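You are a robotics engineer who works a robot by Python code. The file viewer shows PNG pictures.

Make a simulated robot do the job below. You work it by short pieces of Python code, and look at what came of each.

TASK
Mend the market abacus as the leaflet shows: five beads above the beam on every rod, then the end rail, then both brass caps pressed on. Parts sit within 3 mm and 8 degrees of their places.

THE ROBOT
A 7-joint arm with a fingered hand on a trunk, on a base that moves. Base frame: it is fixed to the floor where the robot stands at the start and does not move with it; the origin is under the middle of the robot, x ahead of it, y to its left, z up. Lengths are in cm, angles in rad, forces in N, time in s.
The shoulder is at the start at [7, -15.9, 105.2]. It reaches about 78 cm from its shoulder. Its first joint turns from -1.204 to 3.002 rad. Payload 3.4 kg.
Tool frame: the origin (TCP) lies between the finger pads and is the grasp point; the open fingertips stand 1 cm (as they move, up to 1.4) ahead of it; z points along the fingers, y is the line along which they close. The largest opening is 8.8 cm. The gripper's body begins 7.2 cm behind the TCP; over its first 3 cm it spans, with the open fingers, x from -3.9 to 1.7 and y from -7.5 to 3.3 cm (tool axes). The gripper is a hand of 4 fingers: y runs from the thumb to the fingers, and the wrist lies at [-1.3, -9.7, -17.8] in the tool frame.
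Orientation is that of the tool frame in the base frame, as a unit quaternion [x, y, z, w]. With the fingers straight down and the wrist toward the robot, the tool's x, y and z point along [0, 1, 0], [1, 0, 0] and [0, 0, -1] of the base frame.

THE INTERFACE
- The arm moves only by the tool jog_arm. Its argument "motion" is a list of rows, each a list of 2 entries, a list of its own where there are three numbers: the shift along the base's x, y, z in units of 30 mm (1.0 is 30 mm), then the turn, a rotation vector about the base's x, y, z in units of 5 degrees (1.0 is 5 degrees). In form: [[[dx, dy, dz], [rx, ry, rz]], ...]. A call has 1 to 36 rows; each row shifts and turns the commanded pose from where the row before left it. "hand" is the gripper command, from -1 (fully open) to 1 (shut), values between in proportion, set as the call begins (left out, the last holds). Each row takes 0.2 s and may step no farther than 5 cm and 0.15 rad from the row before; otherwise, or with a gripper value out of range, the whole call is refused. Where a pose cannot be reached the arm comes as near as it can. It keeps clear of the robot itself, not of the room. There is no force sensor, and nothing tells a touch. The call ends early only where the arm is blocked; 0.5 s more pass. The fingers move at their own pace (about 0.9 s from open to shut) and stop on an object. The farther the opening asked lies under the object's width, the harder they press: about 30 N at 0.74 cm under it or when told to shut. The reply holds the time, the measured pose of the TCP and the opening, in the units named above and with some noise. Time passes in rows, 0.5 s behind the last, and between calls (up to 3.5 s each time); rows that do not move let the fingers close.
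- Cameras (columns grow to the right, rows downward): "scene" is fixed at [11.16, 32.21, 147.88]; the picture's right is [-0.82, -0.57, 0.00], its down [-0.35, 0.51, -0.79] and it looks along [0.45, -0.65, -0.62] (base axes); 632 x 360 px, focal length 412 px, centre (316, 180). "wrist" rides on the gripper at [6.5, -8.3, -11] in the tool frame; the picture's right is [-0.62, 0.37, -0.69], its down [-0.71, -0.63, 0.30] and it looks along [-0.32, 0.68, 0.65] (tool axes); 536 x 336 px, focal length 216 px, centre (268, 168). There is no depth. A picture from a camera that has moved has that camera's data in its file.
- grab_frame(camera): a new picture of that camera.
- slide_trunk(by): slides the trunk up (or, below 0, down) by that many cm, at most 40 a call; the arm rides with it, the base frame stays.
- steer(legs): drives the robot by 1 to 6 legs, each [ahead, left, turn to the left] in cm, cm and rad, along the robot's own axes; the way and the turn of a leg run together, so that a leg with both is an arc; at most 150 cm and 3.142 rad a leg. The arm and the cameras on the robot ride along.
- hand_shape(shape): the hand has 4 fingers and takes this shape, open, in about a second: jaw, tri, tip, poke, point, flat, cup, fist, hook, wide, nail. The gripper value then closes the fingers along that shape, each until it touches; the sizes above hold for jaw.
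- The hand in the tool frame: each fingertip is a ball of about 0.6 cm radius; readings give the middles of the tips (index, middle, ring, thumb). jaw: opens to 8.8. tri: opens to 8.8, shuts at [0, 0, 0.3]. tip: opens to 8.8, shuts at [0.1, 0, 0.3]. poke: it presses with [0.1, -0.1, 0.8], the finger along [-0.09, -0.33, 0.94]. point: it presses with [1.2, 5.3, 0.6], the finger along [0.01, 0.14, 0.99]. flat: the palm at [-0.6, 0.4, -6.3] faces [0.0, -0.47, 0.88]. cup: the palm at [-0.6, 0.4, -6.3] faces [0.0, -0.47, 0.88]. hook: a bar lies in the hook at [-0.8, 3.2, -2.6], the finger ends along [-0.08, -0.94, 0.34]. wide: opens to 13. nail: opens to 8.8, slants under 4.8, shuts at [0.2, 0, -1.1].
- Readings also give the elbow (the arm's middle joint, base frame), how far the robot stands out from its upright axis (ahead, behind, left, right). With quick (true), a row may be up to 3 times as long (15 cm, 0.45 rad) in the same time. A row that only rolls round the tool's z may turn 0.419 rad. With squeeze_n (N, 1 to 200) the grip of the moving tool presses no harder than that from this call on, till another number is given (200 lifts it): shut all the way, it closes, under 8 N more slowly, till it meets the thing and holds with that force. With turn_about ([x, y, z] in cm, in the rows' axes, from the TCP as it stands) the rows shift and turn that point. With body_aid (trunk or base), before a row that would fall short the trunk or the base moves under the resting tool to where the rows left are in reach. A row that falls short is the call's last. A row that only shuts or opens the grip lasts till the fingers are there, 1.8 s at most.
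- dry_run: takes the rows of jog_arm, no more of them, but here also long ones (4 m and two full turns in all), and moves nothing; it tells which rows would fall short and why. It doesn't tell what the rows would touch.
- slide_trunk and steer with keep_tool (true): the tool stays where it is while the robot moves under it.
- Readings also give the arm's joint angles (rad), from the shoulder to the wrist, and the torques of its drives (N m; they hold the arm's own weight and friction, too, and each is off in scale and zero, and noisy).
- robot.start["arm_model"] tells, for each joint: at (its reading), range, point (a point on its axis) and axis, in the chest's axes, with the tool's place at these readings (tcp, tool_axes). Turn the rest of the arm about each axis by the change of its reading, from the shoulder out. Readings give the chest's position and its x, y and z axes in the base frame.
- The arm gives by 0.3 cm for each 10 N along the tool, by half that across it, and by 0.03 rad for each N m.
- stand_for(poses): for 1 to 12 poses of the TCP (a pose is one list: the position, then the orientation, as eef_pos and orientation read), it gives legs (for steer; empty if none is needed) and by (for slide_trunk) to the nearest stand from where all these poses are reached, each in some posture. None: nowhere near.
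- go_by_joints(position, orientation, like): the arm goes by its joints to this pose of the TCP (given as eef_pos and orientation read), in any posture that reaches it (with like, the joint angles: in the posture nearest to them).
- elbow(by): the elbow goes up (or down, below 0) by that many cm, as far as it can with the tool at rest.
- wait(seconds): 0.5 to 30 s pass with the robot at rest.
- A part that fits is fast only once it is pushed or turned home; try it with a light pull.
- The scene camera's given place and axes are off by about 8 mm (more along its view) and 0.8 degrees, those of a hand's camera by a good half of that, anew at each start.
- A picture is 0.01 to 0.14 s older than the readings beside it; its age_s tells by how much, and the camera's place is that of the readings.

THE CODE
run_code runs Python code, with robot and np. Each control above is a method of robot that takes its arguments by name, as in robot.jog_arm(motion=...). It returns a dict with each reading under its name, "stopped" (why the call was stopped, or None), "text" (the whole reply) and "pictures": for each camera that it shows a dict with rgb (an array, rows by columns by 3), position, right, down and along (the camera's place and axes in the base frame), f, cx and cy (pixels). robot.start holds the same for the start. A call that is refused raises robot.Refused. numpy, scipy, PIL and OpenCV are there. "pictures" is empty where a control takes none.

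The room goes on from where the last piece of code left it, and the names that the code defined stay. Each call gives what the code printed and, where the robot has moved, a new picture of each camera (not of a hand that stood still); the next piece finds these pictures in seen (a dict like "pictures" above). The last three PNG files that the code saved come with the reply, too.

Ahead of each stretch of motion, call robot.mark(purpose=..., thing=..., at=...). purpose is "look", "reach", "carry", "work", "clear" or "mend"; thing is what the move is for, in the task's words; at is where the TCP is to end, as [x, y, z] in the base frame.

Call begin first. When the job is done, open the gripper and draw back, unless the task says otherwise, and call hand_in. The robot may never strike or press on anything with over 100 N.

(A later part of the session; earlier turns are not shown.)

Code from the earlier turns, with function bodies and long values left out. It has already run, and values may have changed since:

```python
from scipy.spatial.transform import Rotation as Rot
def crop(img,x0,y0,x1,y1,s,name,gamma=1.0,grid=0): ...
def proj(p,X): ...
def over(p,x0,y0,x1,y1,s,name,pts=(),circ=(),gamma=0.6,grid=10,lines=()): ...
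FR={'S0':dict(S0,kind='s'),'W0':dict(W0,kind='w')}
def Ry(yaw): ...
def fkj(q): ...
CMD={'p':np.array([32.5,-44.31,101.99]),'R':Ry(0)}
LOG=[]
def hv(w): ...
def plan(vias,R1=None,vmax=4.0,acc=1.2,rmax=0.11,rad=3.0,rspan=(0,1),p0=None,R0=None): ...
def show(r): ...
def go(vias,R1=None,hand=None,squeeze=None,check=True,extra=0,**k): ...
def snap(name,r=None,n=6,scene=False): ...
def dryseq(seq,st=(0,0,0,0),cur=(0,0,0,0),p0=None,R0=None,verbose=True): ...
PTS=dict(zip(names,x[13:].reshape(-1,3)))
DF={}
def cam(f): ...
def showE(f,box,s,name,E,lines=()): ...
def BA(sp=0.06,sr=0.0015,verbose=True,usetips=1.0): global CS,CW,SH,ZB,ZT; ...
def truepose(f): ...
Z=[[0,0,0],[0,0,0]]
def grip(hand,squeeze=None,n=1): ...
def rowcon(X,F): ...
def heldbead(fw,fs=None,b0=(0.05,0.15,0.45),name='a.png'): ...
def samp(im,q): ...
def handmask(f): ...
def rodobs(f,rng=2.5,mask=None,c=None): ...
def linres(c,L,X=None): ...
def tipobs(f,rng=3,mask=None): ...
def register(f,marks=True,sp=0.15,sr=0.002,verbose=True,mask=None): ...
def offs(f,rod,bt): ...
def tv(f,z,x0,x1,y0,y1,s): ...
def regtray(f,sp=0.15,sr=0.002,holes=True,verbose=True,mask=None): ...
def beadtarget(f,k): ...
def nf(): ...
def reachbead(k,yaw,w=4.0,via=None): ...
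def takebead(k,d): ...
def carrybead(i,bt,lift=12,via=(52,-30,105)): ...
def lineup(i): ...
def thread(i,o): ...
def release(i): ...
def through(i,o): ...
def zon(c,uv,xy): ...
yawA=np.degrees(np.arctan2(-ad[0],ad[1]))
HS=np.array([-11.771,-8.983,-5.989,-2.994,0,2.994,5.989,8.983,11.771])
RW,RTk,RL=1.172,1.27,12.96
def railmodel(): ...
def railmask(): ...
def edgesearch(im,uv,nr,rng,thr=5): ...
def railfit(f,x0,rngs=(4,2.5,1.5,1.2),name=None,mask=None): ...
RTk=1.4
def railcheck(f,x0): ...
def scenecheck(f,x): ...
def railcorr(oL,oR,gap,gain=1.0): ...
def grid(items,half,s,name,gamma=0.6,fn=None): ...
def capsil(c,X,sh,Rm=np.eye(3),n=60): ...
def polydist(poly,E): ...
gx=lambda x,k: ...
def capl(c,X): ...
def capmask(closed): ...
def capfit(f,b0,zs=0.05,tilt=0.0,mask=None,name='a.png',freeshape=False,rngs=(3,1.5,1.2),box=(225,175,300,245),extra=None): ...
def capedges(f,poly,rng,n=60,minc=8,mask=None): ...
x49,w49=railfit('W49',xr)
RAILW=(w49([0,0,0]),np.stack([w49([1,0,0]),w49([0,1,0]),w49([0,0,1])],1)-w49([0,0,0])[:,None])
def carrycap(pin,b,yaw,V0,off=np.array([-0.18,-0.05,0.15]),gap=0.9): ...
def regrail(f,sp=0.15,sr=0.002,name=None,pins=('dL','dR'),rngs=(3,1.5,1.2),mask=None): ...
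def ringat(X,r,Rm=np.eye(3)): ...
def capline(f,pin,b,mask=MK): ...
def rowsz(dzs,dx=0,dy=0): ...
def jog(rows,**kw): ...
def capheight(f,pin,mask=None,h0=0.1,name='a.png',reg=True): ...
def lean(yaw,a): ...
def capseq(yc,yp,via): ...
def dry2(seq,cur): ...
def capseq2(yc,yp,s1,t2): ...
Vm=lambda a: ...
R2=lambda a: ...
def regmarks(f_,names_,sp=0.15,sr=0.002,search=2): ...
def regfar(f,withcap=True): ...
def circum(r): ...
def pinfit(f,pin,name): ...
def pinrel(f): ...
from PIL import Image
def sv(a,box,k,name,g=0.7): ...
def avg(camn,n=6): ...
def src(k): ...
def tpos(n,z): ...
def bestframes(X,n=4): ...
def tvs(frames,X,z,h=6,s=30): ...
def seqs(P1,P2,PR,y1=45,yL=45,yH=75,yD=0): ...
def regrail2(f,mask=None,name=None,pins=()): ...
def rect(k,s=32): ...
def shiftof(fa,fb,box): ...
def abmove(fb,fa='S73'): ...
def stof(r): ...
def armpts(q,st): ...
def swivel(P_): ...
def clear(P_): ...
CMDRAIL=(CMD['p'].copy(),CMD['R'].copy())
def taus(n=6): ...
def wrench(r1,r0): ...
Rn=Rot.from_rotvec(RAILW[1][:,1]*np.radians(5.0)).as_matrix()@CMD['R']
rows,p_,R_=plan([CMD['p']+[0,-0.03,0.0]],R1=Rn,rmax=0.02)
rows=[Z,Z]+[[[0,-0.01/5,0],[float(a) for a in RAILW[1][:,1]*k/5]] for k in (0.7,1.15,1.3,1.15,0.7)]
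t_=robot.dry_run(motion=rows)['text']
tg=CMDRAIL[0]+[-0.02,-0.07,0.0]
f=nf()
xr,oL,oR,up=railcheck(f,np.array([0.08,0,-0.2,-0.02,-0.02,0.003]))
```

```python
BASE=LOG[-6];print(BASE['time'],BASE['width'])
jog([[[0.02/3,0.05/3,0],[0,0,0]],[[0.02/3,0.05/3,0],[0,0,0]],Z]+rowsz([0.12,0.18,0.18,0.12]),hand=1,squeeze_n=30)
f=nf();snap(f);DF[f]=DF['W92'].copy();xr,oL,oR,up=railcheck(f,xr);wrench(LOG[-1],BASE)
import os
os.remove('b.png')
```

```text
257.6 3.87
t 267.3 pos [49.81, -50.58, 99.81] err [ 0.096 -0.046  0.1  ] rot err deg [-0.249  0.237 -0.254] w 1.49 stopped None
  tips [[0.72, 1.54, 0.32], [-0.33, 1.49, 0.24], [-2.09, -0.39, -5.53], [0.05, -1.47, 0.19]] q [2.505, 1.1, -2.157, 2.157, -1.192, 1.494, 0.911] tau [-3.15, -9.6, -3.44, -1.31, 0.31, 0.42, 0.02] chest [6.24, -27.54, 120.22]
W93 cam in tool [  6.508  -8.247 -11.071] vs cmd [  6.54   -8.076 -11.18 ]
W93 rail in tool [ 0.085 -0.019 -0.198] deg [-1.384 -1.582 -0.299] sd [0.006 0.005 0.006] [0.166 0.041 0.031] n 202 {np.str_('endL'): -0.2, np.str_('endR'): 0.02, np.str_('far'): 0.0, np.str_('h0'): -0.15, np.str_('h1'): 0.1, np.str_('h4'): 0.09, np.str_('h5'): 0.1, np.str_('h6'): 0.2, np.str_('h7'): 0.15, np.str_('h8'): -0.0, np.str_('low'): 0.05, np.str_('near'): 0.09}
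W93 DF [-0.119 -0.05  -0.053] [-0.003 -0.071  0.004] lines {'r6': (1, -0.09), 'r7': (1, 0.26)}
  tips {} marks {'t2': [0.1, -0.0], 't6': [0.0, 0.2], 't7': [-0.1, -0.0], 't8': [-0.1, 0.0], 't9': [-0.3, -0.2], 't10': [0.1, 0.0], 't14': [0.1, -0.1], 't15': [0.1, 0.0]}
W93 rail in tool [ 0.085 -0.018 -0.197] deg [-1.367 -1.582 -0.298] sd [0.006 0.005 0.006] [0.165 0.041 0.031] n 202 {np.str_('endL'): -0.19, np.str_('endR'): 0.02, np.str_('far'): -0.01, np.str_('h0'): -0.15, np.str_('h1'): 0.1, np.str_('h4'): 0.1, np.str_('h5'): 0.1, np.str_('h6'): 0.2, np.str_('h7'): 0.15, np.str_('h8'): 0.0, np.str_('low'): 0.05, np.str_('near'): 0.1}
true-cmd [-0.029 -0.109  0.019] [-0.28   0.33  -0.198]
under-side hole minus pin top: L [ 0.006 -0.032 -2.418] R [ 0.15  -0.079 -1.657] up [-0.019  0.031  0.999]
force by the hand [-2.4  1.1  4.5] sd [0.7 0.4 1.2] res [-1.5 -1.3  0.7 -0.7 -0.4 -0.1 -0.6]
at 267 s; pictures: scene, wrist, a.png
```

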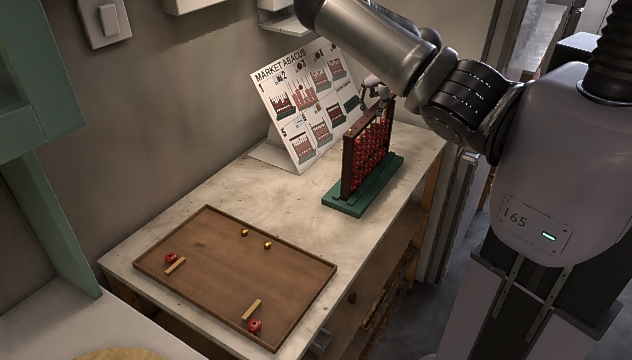

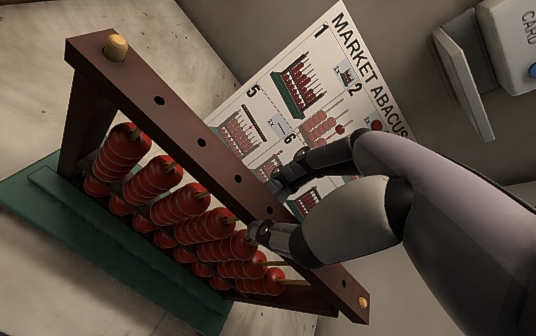

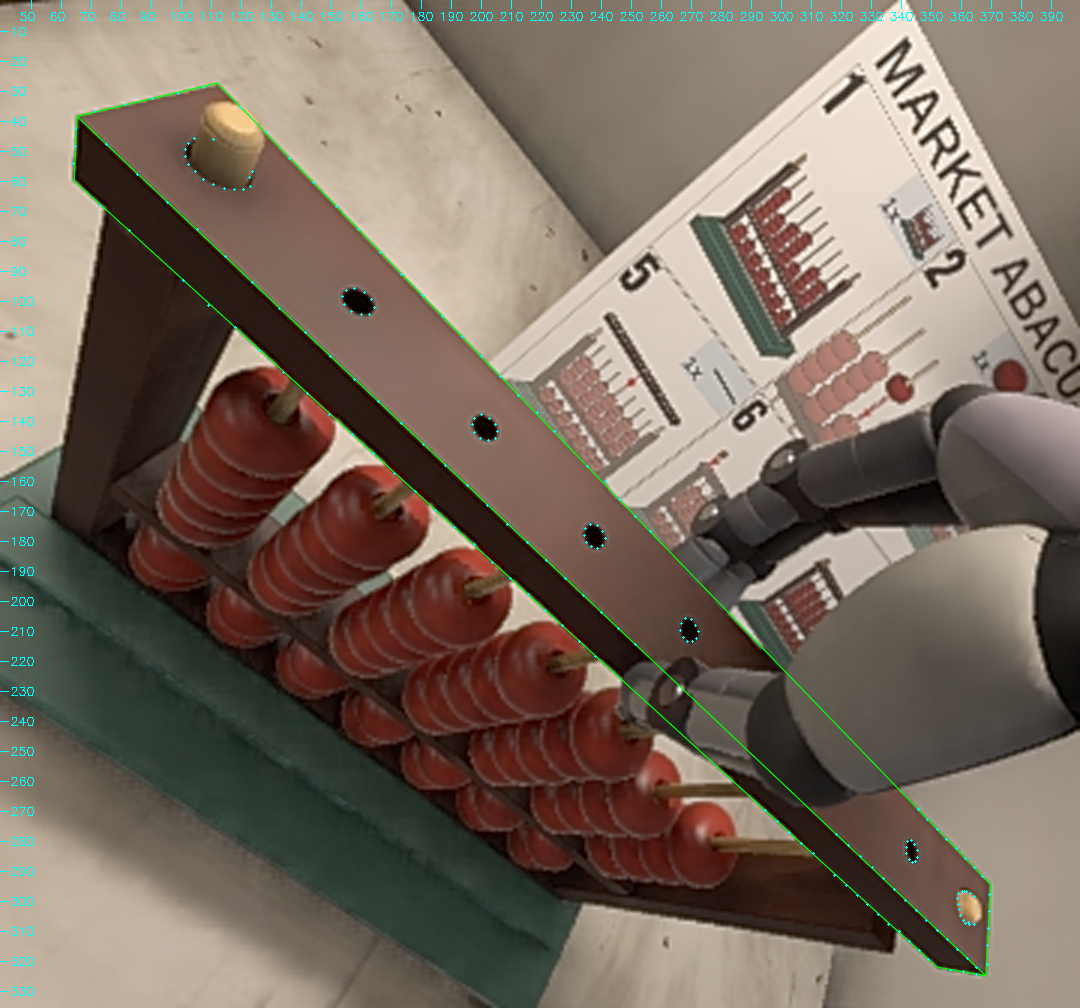

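```python
import io,contextlib
def quiet(fn,*a,**k):
    with contextlib.redirect_stdout(io.StringIO()): return fn(*a,**k)
for k in ['W44','W45','W46','W47','W48','W49','W87','W88','W89','W90','W91','W92','W93']:
    r_=FR[k]['r']
    x0_={'W87':[0,0.1,2.85,-.02,0,0],'W90':[.08,0,-.17,-.02,-.086,0],'W91':[.18,0,-.17,-.02,-.16,0],'W93':[.08,0,-.19,-.02,-.027,0],'W48':[0,-.05,-.55,-.02,0,0],'W49':x49}.get(k,[0,0,-0.22,-.02,0,0])
    try:
        x_,w_=quiet(railfit,k,x0_)
        print(k,r_['time'],'in tool',x_[:3].round(2),np.degrees(x_[3:]).round(2),'L',(w_([HS[8],0,RTk])-PTS['dL']).round(2),'R',(w_([HS[0],0,RTk])-PTS['dR']).round(2),'tau',r_['joint torques'])
    except Exception as e_: print(k,'fail',e_)
for i_ in (46,47,48): wrench(LOG[i_],LOG[45])
ims=[]
for k in ['W47','W48','W49','W88','W92','W93']:
    uv=proj(cam(k),PTS['dL']-[0,0,1.2]).astype(int);u,v=np.clip(uv[0],30,500),np.clip(uv[1],30,300)
    ims.append(crop(FR[k]['rgb'],u-30,v-30,u+30,v+30,8,'a.png',0.55,5))
Image.fromarray(np.vstack([np.hstack(ims[:3]),np.hstack(ims[3:])])).save('a.png')
```

```text
W44 106.5 in tool [-0.03 -0.09 -0.29] [-0.32  0.12 -0.75] L [ -2.94  25.63 -21.88] R [ 19.58  50.28 -21.92] tau [15.41, -0.8, 0.07, -2.92, 0.32, 0.45, 0.03]
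W45 112.8 in tool [-0.05 -0.12 -0.26] [-0.55  1.03 -0.75] L [-0.11  0.11  1.13] R [0.   0.06 0.76] tau [5.28, -12.93, -0.73, -3.81, 0.46, 0.17, 0.08]
W46 113.8 in tool [-0.05 -0.11 -0.26] [-0.6   1.04 -0.74] L [ 0.05 -0.    0.43] R [ 0.18 -0.06  0.34] tau [4.68, -12.13, -0.5, -3.9, 0.57, 0.1, -0.03]
W47 115.3 in tool [-0.05 -0.12 -0.25] [-0.64  1.   -0.57] L [ 0.09  0.02 -1.43] R [ 0.11 -0.05 -1.5 ] tau [4.98, -12.3, -0.8, -4.17, 0.51, 0.21, 0.01]
W48 116.6 in tool [-0.05 -0.14 -0.29] [-1.32  0.95 -0.51] L [-0.02 -0.02 -2.54] R [-0.01 -0.09 -2.56] tau [3.75, -10.43, -0.5, -2.96, 0.13, 0.04, -0.02]
W49 118.0 in tool [-0.02 -0.12 -0.6 ] [-1.32  0.89 -0.53] L [-0.02 -0.03 -2.55] R [ 0.   -0.1  -2.58] tau [5.48, -12.81, -0.74, -3.65, 0.41, 0.18, 0.05]
W87 257.6 in tool [-0.    0.1   2.85] [-1.67  0.07  0.23] L [-0.02 -0.03 -2.54] R [ 0.   -0.1  -2.58] tau [-1.38, -8.12, -2.7, -1.49, 0.51, 0.19, 0.0]
W88 259.1 in tool [ 0.01 -0.04 -0.29] [-1.58 -0.58  0.71] L [-0.01 -0.04 -2.56] R [-0.18 -0.11 -2.33] tau [-1.81, -8.36, -2.8, -0.76, 0.47, 0.25, 0.01]
W89 260.6 in tool [-0.02  0.02 -0.21] [-1.05  0.07  0.26] L [-0.01 -0.04 -2.55] R [ 0.01 -0.11 -2.58] tau [-2.25, -8.51, -3.01, -1.3, 0.42, 0.12, 0.04]
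W90 262.1 in tool [ 0.09  0.01 -0.17] [-0.73 -4.95  0.26] L [ 0.01 -0.04 -2.31] R [ 0.03 -0.02 -0.28] tau [-3.04, -9.37, -4.49, -1.62, 0.8, -0.28, -0.01]
W91 264.0 in tool [ 0.19 -0.01 -0.18] [-1.4  -9.25  0.02] L [ 0.04 -0.1  -2.26] R [ 0.14 -0.08 -0.29] tau [-2.99, -8.94, -3.92, -1.71, 0.51, 0.2, -0.1]
W92 265.6 in tool [ 0.04 -0.03 -0.19] [-1.32  0.25  0.34] L [-0.02 -0.05 -2.49] R [ 0.   -0.12 -2.52] tau [-3.41, -8.51, -3.19, -0.59, 0.46, -0.45, -0.1]
W93 267.3 in tool [ 0.08 -0.02 -0.2 ] [-1.38 -1.58 -0.3 ] L [ 0.01 -0.03 -2.42] R [ 0.15 -0.08 -1.66] tau [-3.15, -9.6, -3.44, -1.31, 0.31, 0.42, 0.02]
force by the hand [-1.2  0.5  1.8] sd [0.8 0.4 1.3] res [ 0.2  0.4  0.1 -0.5 -0.2 -0.1  0.6]
force by the hand [-1.2  0.5 -3. ] sd [0.8 0.4 1.3] res [-0.3  0.1  0.3 -0.7 -0.4 -0.2  0.7]
force by the hand [-1.7  0.7  1.7] sd [0.8 0.4 1.3] res [ 1.1 -0.6  0.4  0.3 -0.4 -0.8  1.5]
at 267 s; pictures: a.png
```

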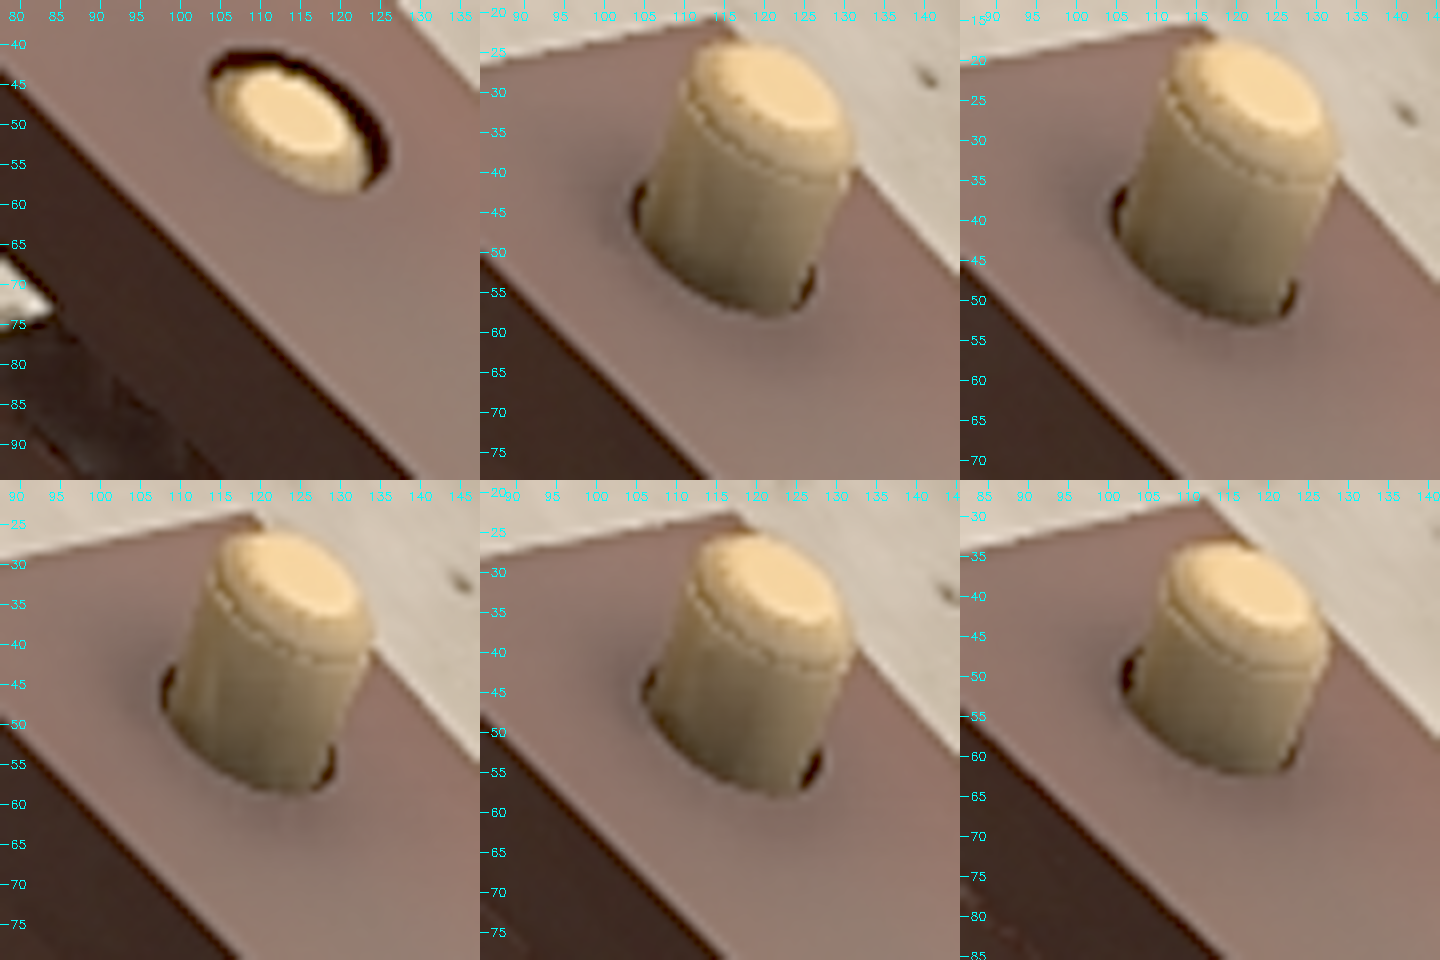

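```python
ax=RAILW[1][:,1];rv=ax*np.radians(2.0)+np.array([0,0,np.radians(-0.3)])
Rn=Rot.from_rotvec(rv).as_matrix()@CMD['R']
go([CMD['p']+[0.13,0.0,0.0]],R1=Rn,vmax=0.03,acc=0.03,rmax=0.008)
f=nf();snap(f);DF[f]=DF['W93'].copy();xr,oL,oR,up=railcheck(f,xr);wrench(LOG[-1],BASE)
os.remove('b.png')
```

```text
t 268.7 pos [49.8, -50.43, 99.89] err [-0.044  0.104  0.18 ] rot err deg [-0.144  0.362  0.01 ] w 1.48 stopped None
  tips [[0.31, 1.48, 0.31], [-0.86, 1.49, 0.37], [-2.09, -0.39, -5.53], [-0.14, -1.65, 0.24]] q [2.513, 1.117, -2.169, 2.135, -1.21, 1.522, 0.942] tau [-3.96, -9.41, -3.89, -2.39, 1.34, -0.17, 0.07] chest [6.05, -27.51, 120.21]
W94 cam in tool [  6.56   -8.375 -10.958] vs cmd [  6.697  -8.344 -11.174]
W94 rail in tool [-0.107 -0.034 -0.181] deg [-0.557 -3.578  0.092] sd [0.006 0.005 0.006] [0.162 0.044 0.033] n 201 {np.str_('endL'): -0.15, np.str_('endR'): 0.02, np.str_('far'): -0.01, np.str_('h0'): 0.03, np.str_('h1'): -0.08, np.str_('h4'): 0.0, np.str_('h5'): 0.1, np.str_('h6'): 0.19, np.str_('h7'): 0.24, np.str_('h8'): 0.05, np.str_('low'): -0.0, np.str_('near'): 0.01}
W94 DF [-0.012 -0.129  0.09 ] [ 0.01  -0.008 -0.015] lines {'r6': (1, -0.04), 'r7': (1, 0.36)}
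  tips {} marks {'t2': [0.1, -0.1], 't6': [0.1, 0.1], 't7': [-0.2, -0.0], 't8': [0.2, 0.3], 't9': [-0.3, -0.3], 't10': [-0.2, -0.1], 't14': [0.0, -0.2], 't15': [0.1, 0.2]}
W94 rail in tool [-0.107 -0.035 -0.182] deg [-0.567 -3.579  0.094] sd [0.006 0.005 0.006] [0.163 0.044 0.033] n 201 {np.str_('endL'): -0.15, np.str_('endR'): 0.02, np.str_('far'): -0.0, np.str_('h0'): 0.03, np.str_('h1'): -0.08, np.str_('h4'): 0.0, np.str_('h5'): 0.15, np.str_('h6'): 0.19, np.str_('h7'): 0.24, np.str_('h8'): 0.05, np.str_('low'): -0.0, np.str_('near'): 0.0}
true-cmd [-0.085  0.062 -0.001] [-0.159  0.368  0.154]
under-side hole minus pin top: L [ 0.112 -0.054 -2.43 ] R [ 0.134 -0.109 -1.721] up [-0.005  0.03   1.   ]
force by the hand [ 1.4 -3.6  2.9] sd [0.7 0.4 1.2] res [-2.1 -0.7  1.   0.2  0.2 -1.3  3.5]
at 269 s; pictures: scene, wrist, a.png
```

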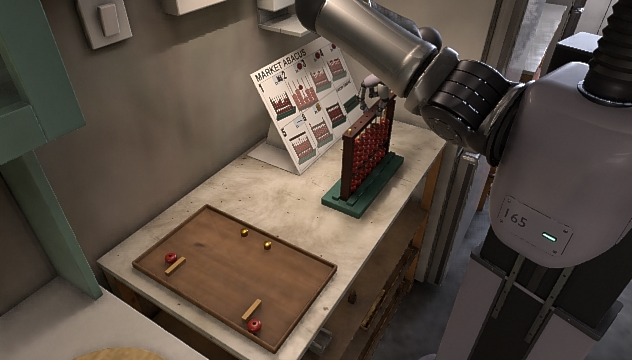

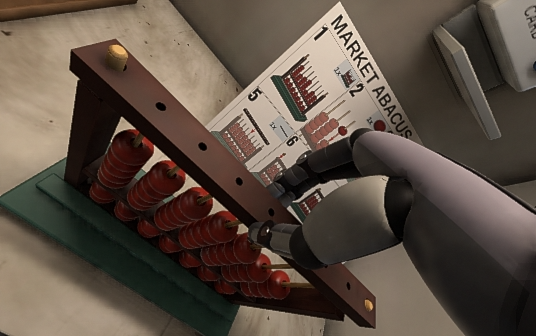

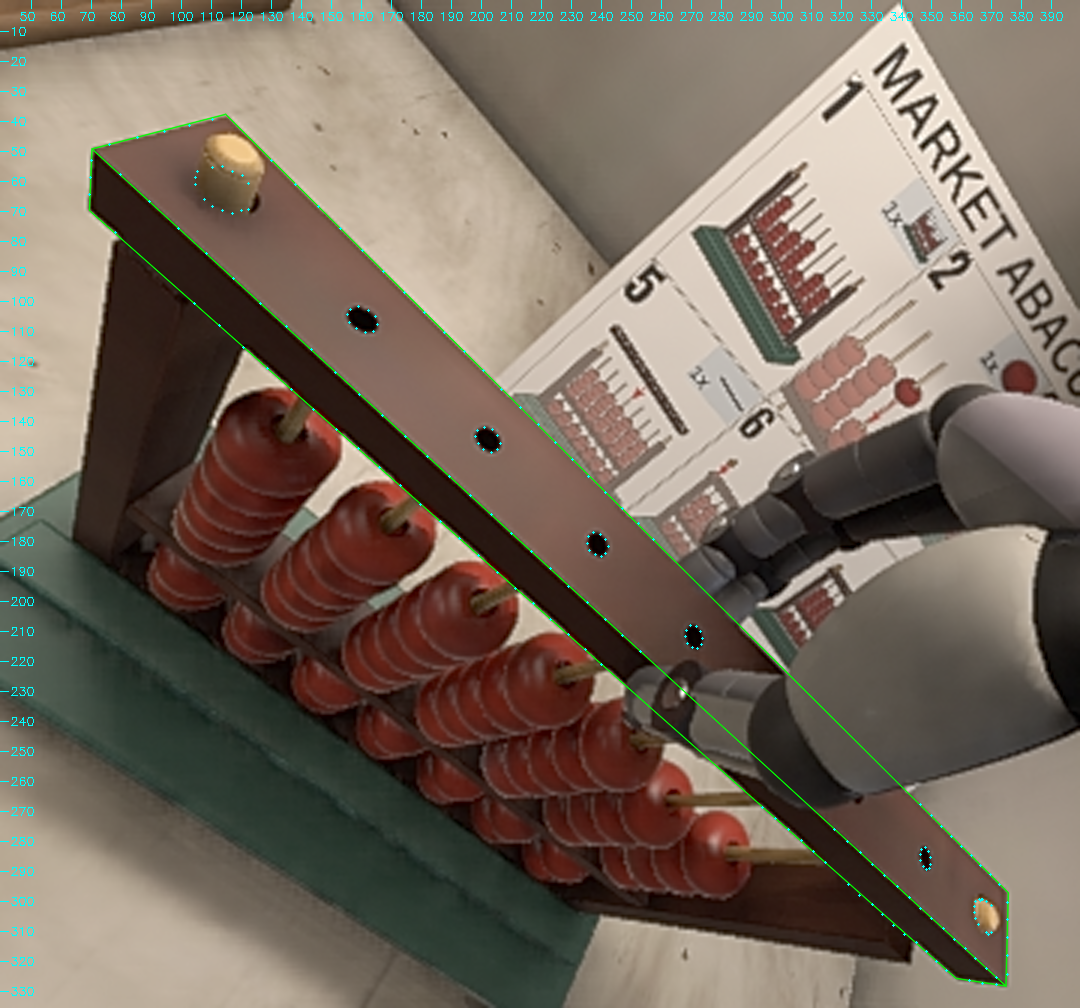

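```python
L_=LOG[-1];cur=stof(L_)
along=RAILW[1][:,0].copy();along[2]=0;ax=RAILW[1][:,1].copy();ax[2]=0
def Rroll(a): return Rot.from_rotvec(ax*np.radians(a)).as_matrix()@Ry(yawA)
for a_ in (0.4,1.5,2.8):
    for roll in (0,6,12,18):
        g=np.r_[PTS['dL'][:2],99.15]-along*a_
        print(a_,roll,dryseq([(np.r_[RAILW[0][:2],99.2],Rroll(2)),((g+np.r_[RAILW[0][:2],99.2])/2,Rroll(roll/2+1)),(g,Rroll(roll)),(g+[0,0,1.2],Rroll(roll))],cur,cur)[:150])
```

```text
0.4 0 every row is in reach
0.4 6 every row is in reach
0.4 12 every row is in reach
0.4 18 every row is in reach
1.5 0 every row is in reach
1.5 6 every row is in reach
1.5 12 every row is in reach
1.5 18 every row is in reach
2.8 0 every row is in reach
2.8 6 every row is in reach
2.8 12 every row is in reach
2.8 18 every row is in reach
at 269 s; pictures: scene, wrist
```

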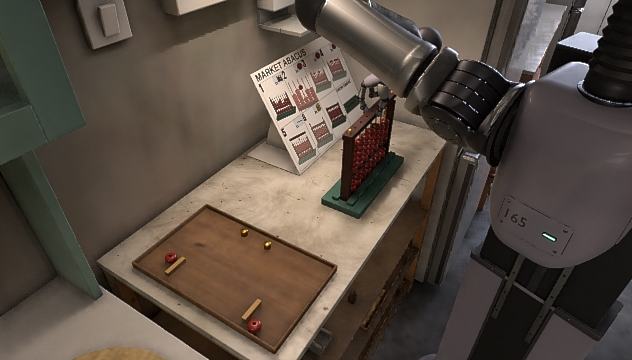

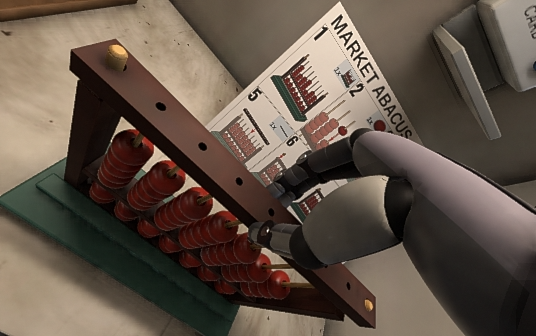

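```python
g=np.r_[PTS['dL'][:2],99.12]-along*0.7+np.array([0.14,0.0,0]);print(g,CMD['p'])
robot.mark(purpose='mend',thing='end rail',at=[float(a) for a in g])
jog(rowsz([-0.2,-0.22],-0.1,0.03),hand=1,squeeze_n=8)
rows,p_,R_=plan([g],R1=Rroll(2),vmax=2.6,acc=0.8);rows=[Z,Z]+rows
t_=robot.dry_run(motion=rows+rowsz([0.5,0.5]))['text'];print(t_)
if t_.startswith('every'):
    r=robot.jog_arm(motion=rows,hand=hv(4.0));CMD['p']=p_;CMD['R']=R_;LOG.append(r);show(r)
    f=nf();snap(f,scene=True);E,L=regrail2(f,mask=handmask(f),pins=('dL','dR'));pt,Rt=truepose(f);print('true',pt,'true-cmd',pt-CMD['p'],'pin in tool',Rt.T@(np.r_[PTS['dL'][:2],99.4]-pt))
    showE(f,(150,120,450,336),4,'a.png',[E])
```

```text
[ 49.285 -39.519  99.12 ] [ 49.844 -50.534  99.71 ]
t 269.8 pos [49.81, -50.78, 99.43] err [ 0.066 -0.276  0.14 ] rot err deg [-0.306  0.365 -0.314] w 1.74 stopped None
  tips [[0.76, 1.56, 0.32], [-0.86, 1.49, 0.37], [-2.09, -0.39, -5.53], [-0.01, -1.68, 0.36]] q [2.515, 1.122, -2.166, 2.138, -1.199, 1.515, 0.934] tau [-2.53, -8.98, -3.06, -1.04, 0.34, 0.34, 0.04] chest [6.29, -27.54, 120.23]
every row is in reach
fingertips at the last pose, as now bent (base frame): [[50.8, -38.7, 100.0], [50.9, -40.3, 99.9], [49.0, -41.9, 105.7], [47.6, -39.7, 100.0]]
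t 273.1 pos [49.37, -39.7, 99.43] err [ 0.085 -0.181  0.31 ] rot err deg [-0.468  0.353  0.076] w 3.96 stopped None
  tips [[0.7, 2.59, 0.3], [-0.73, 2.55, 0.37], [-2.14, -0.63, -4.65], [-0.03, -2.66, 0.29]] q [2.435, 0.749, -1.88, 2.487, -1.129, 1.295, 0.84] tau [1.09, -7.75, -1.84, -0.83, 0.35, 0.32, 0.09] chest [6.29, -27.58, 120.45]
W95 cam in tool [  6.503  -8.303 -10.985] vs cmd [  6.406  -8.161 -11.304]
W95 DF [-0.072 -0.095 -0.006] [ 0.023 -0.068  0.013] {'endL': (7, 0.09), 'far': (22, 0.0), 'near': (17, -0.01)} pin None marks {'t1': [0.0, 0.0], 't2': [0.1, -0.0], 't3': [-0.1, 0.1], 't4': [-0.0, 0.1], 't6': [0.1, 0.1], 't7': [-0.1, -0.1], 't8': [0.2, 0.3], 't9': [-0.2, -0.3], 't10': [-0.3, -0.2], 't11': [0.0, 0.1], 't12': [0.2, -0.0], 't14': [0.0, -0.1], 't15': [0.2, 0.1]}
shift along the rail -0.04
W95 DF [-0.08  -0.104 -0.048] [-0.002 -0.034  0.009] {'endL': (7, 0.04), 'far': (22, 0.01), 'h2': (3, 0.13), 'h3': (10, 0.06), 'h4': (10, -0.03), 'h5': (10, 0.06), 'near': (16, 0.13)} pin None marks {'t1': [0.0, 0.0], 't2': [-0.0, 0.0], 't3': [-0.1, 0.1], 't4': [-0.1, 0.1], 't6': [0.1, 0.1], 't7': [-0.1, -0.1], 't8': [0.3, 0.3], 't9': [-0.1, -0.3], 't10': [-0.2, -0.2], 't11': [0.1, 0.1], 't12': [0.2, -0.0], 't14': [0.1, -0.1], 't15': [0.2, 0.1]}
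true [ 49.25  -39.757  99.312] true-cmd [-0.035 -0.238  0.192] pin in tool [ 0.945 -0.091 -0.062]
at 273 s; pictures: scene, wrist, a.png
```

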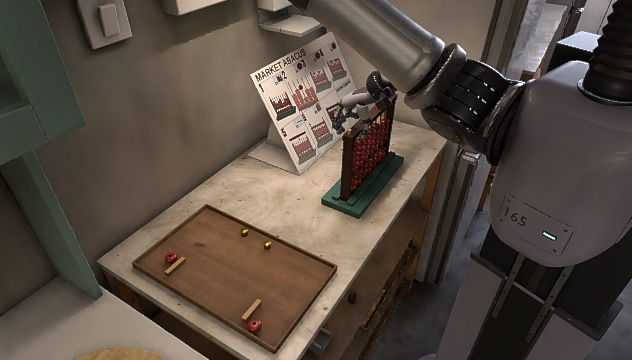

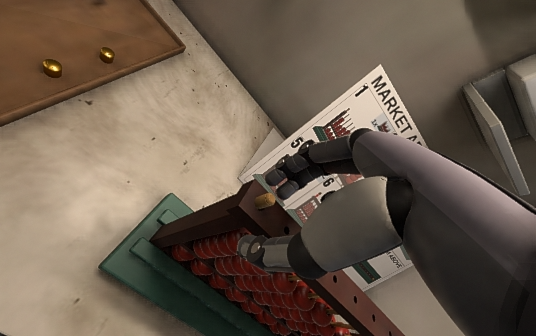

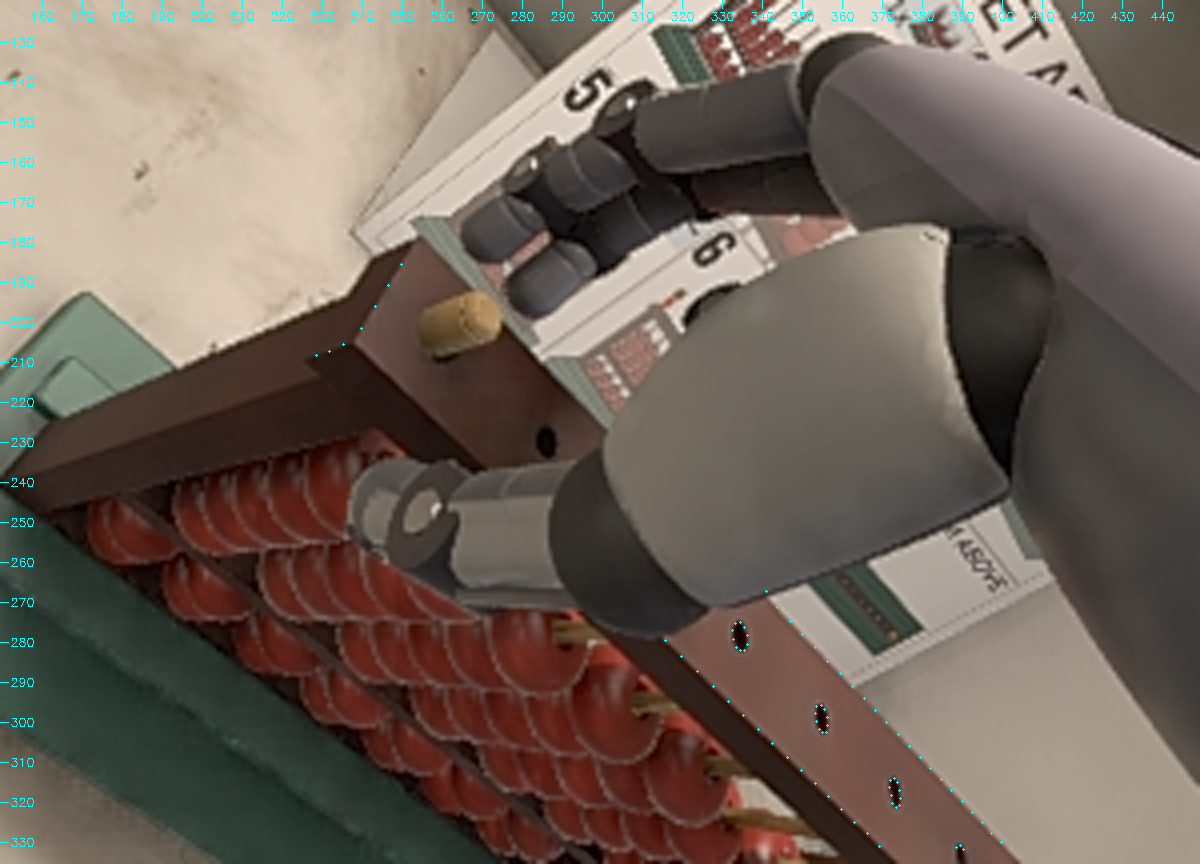

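```python
jog(rowsz([-0.08,-0.08],-0.09,0.3));B2=LOG[-1]
grip(1,20)
jog(rowsz([0.12,0.2,0.23,0.22,0.13]));wrench(LOG[-1],B2)
f=nf();snap(f,scene=True);DF[f]=DF['W95'].copy();register(f,mask=np.maximum(handmask(f),capmask([(225,170),(300,170),(420,336),(150,336),(150,230)])))
pt,Rt=truepose(f);print('true',pt,'true-cmd',pt-CMD['p'])
x0_=np.r_[Rt.T@(RAILW[0]+[0,0,0.4]-pt),Rot.from_matrix(Rt.T@Rot.from_rotvec(ax*np.radians(2)).as_matrix()@RAILW[1]).as_rotvec()]
w0=lambda P_:RAILW[0]+np.array(P_,float)@RAILW[1].T
over(cam(f),200,150,420,336,5,'a.png',lines=[w0(q) for q in ([(RL,RW,0),(-RL,RW,0),(-RL,-RW,0),(RL,-RW,0),(RL,RW,0)],[(RL,RW,0),(RL,RW,RTk),(RL,-RW,RTk),(-RL,-RW,RTk),(-RL,-RW,0)])],gamma=0.6)
over(cam('S'+f[1:]),335,75,405,150,13,'b.png',lines=[w0(q) for q in ([(RL,RW,0),(-RL,RW,0),(-RL,-RW,0),(RL,-RW,0),(RL,RW,0)],[(RL,RW,0),(RL,RW,RTk),(RL,-RW,RTk),(-RL,-RW,RTk),(-RL,-RW,0)])],gamma=0.7);
```

```text
t 273.8 pos [49.36, -39.46, 99.18] err [ 0.165 -0.241  0.22 ] rot err deg [-0.306  0.357  0.076] w 3.96 stopped None
  tips [[0.7, 2.59, 0.3], [-0.73, 2.55, 0.37], [-2.14, -0.63, -4.65], [-0.03, -2.66, 0.29]] q [2.436, 0.745, -1.866, 2.496, -1.115, 1.288, 0.833] tau [2.21, -7.84, -1.83, -0.94, 0.45, 0.29, 0.0] chest [6.29, -27.59, 120.45]
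t 275.3 pos [49.35, -39.45, 99.16] err [ 0.155 -0.231  0.2  ] rot err deg [-0.306  0.357  0.076] w 1.82 stopped None
  tips [[0.71, 1.47, 0.29], [-0.69, 1.35, 0.4], [-2.12, -0.55, -4.93], [-0.01, -1.66, 0.19]] q [2.436, 0.745, -1.866, 2.496, -1.115, 1.288, 0.831] tau [2.1, -6.77, -1.95, -1.23, 0.32, 0.4, 0.05] chest [6.29, -27.59, 120.45]
t 276.6 pos [49.21, -39.35, 99.91] err [ 0.015 -0.131  0.05 ] rot err deg [-0.226  0.442 -0.001] w 1.69 stopped None
  tips [[0.71, 1.47, 0.29], [-0.69, 1.35, 0.4], [-2.06, -0.37, -5.44], [-0.01, -1.66, 0.19]] q [2.428, 0.723, -1.888, 2.503, -1.145, 1.297, 0.855] tau [0.95, -7.41, -2.47, -0.73, 0.09, 0.31, 0.09] chest [6.33, -27.58, 120.45]
force by the hand [-3.3  0.7  3.8] sd [0.9 0.4 1.6] res [-1.4  0.8 -0.2 -1.6 -0.5 -0.4  1.6]
W96 cam in tool [  6.642  -8.243 -11.194] vs cmd [  6.555  -8.144 -11.289]
W96 DF [-0.057  0.005  0.036] [-0.098 -0.052 -0.041] lines {}
  tips {} marks {'t1': [-0.1, 0.0], 't2': [-0.2, 0.1], 't3': [-0.2, 0.2], 't4': [-0.2, 0.1], 't6': [0.1, 0.2], 't7': [0.2, -0.1], 't8': [0.4, 0.4], 't9': [-0.1, -0.3], 't10': [-0.2, -0.2], 't11': [0.1, -0.1], 't12': [0.0, -0.1], 't13': [0.1, -0.1], 't14': [0.1, -0.1], 't15': [-0.0, 0.1], 't18': [0.1, -0.1]}
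true [ 49.161 -39.4    99.945] true-cmd [-0.034 -0.181  0.085]
at 277 s; pictures: scene, wrist, a.png, b.png
```

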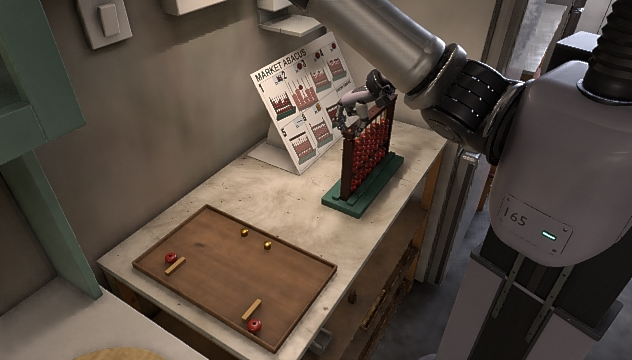

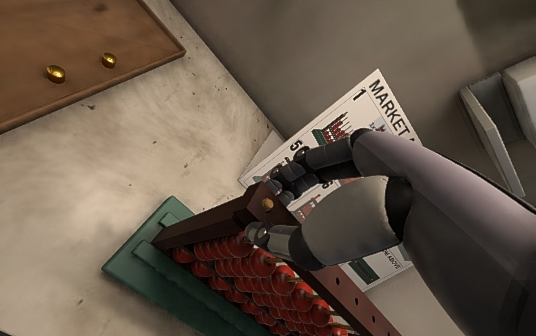

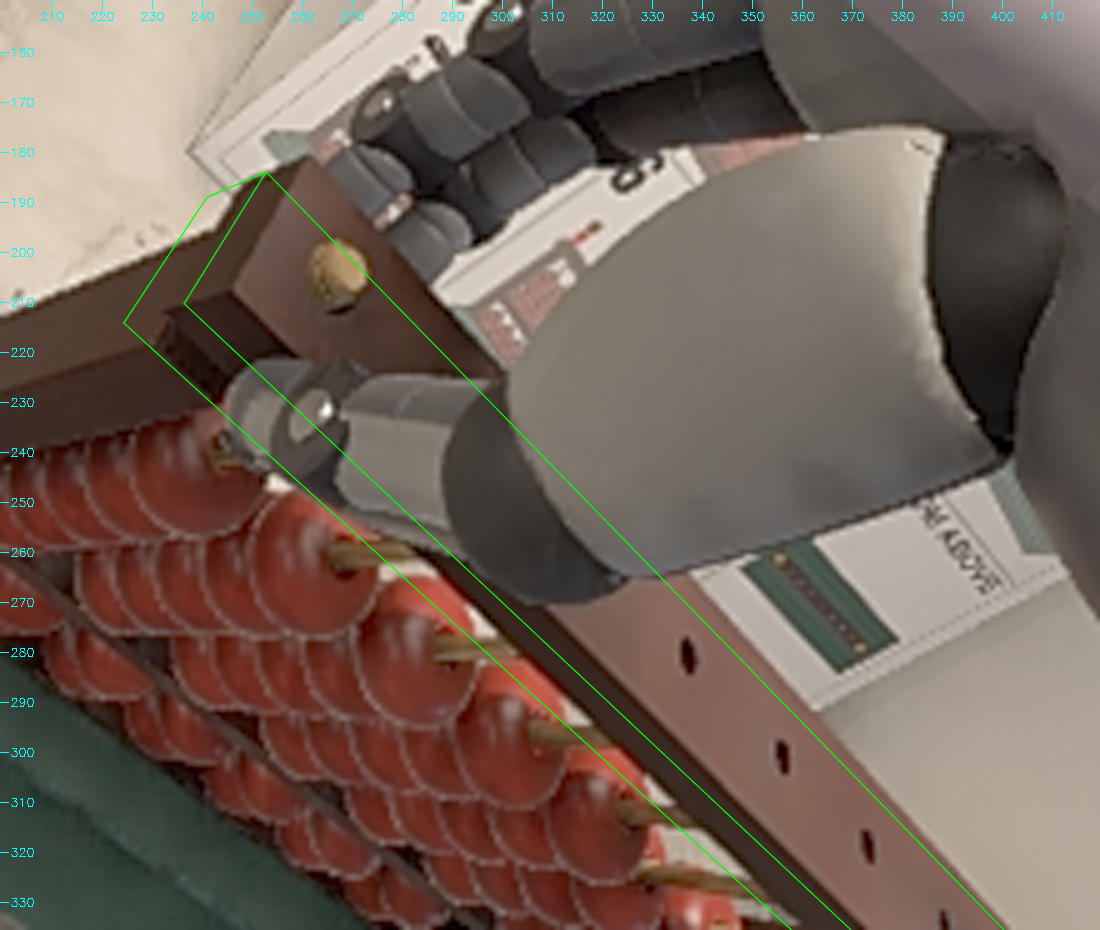

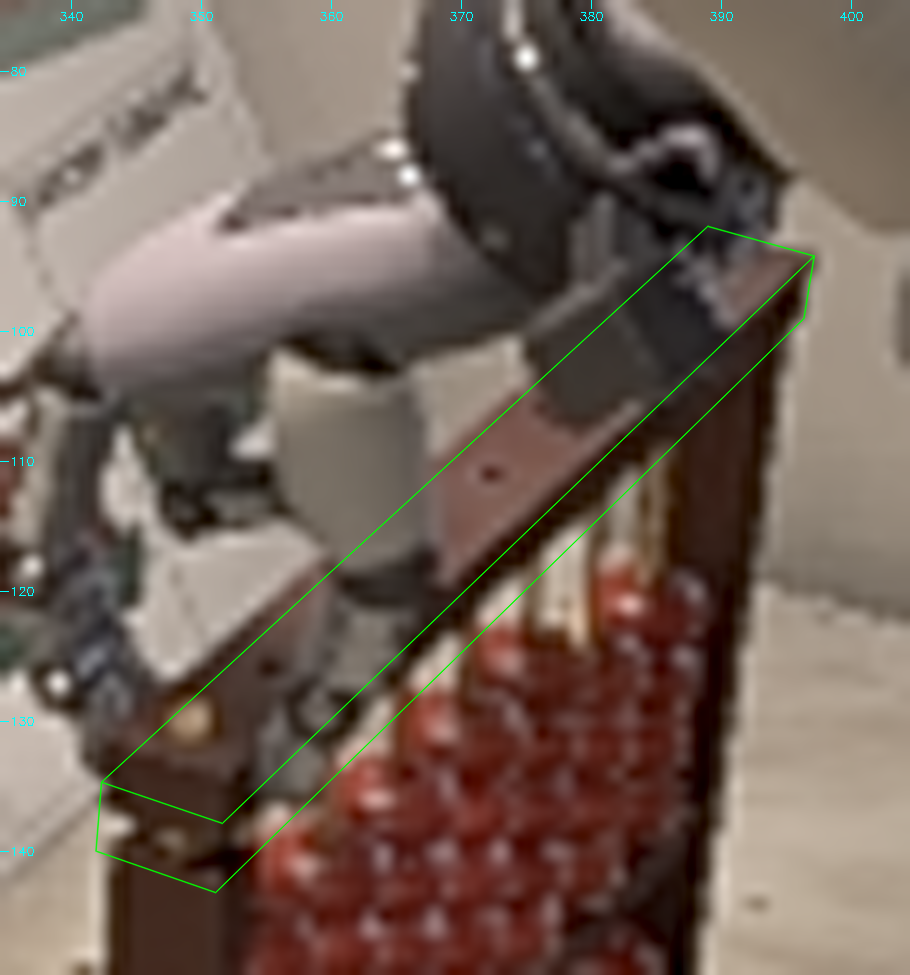

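```python
g=np.r_[RAILW[0][:2],99.2]+np.array([0.12,0.0,0])+along*0.0
robot.mark(purpose='mend',thing='end rail',at=[float(a) for a in g])
rows,p_,R_=plan([g],R1=Ry(yawA-0.3),vmax=2.6,acc=0.8);rows=[Z,Z]+rows
t_=robot.dry_run(motion=rows+rowsz([0.5,0.5]))['text'];print(t_)
if t_.startswith('every'):
    r=robot.jog_arm(motion=rows,hand=hv(4.0));CMD['p']=p_;CMD['R']=R_;LOG.append(r);show(r);BASE=r
    f=nf();snap(f,scene=True)
    xr,oL,oR,up=railcheck(f,np.array([0,0,-0.25,-0.02,0.005,0]))
    os.remove('b.png')
```

```text
every row is in reach
fingertips at the last pose, as now bent (base frame): [[51.1, -50.0, 100.0], [51.2, -51.4, 99.9], [49.4, -52.8, 105.8], [48.0, -50.8, 100.1]]
t 279.9 pos [49.74, -50.67, 99.32] err [ 0.046 -0.057  0.12 ] rot err deg [-0.003  0.162 -0.034] w 4.05 stopped None
  tips [[0.73, 2.64, 0.31], [-0.77, 2.56, 0.23], [-2.16, -0.65, -4.71], [0.01, -2.75, 0.27]] q [2.496, 1.117, -2.136, 2.157, -1.171, 1.496, 0.902] tau [-1.76, -8.32, -3.21, -1.37, 0.48, 0.42, 0.09] chest [6.2, -27.58, 120.36]
W97 cam in tool [  6.763  -8.231 -10.996] vs cmd [  6.708  -8.151 -11.14 ]
W97 rail in tool [ 0.111 -0.035 -0.148] deg [-1.573  0.167 -0.123] sd [0.008 0.005 0.006] [0.172 0.049 0.037] n 191 {np.str_('endL'): -0.15, np.str_('endR'): 0.14, np.str_('far'): -0.01, np.str_('h0'): 0.04, np.str_('h1'): 0.08, np.str_('h4'): 0.05, np.str_('h5'): 0.25, np.str_('h6'): 0.29, np.str_('h7'): 0.3, np.str_('h8'): -0.04, np.str_('low'): 0.09, np.str_('near'): 0.09}
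W97 DF [ 0.019  0.023 -0.018] [0.044 0.009 0.017] lines {}
  tips {'dR': [0.1, -0.0]} marks {'t2': [0.0, -0.1], 't6': [0.0, 0.2], 't7': [-0.3, -0.2], 't8': [-0.0, 0.2], 't9': [-0.1, -0.1], 't10': [0.1, 0.0], 't14': [0.1, -0.1], 't15': [0.0, 0.1]}
W97 rail in tool [ 0.124 -0.134 -0.288] deg [-1.535 -0.604  0.399] sd [0.008 0.009 0.013] [0.183 0.076 0.049] n 172 {np.str_('endL'): -0.01, np.str_('endR'): -0.76, np.str_('far'): 0.11, np.str_('h0'): 0.34, np.str_('h1'): -0.6, np.str_('h4'): -0.53, np.str_('h5'): -0.09, np.str_('h6'): 0.2, np.str_('h7'): 0.06, np.str_('h8'): -0.01, np.str_('low'): -0.07, np.str_('near'): 0.02}
true-cmd [-0.039 -0.035  0.026] [-0.13   0.245 -0.007]
under-side hole minus pin top: L [ 0.028  0.037 -2.598] R [-0.158 -0.035 -2.301] up [-0.023  0.012  1.   ]
at 280 s; pictures: scene, wrist, a.png, c.png
```

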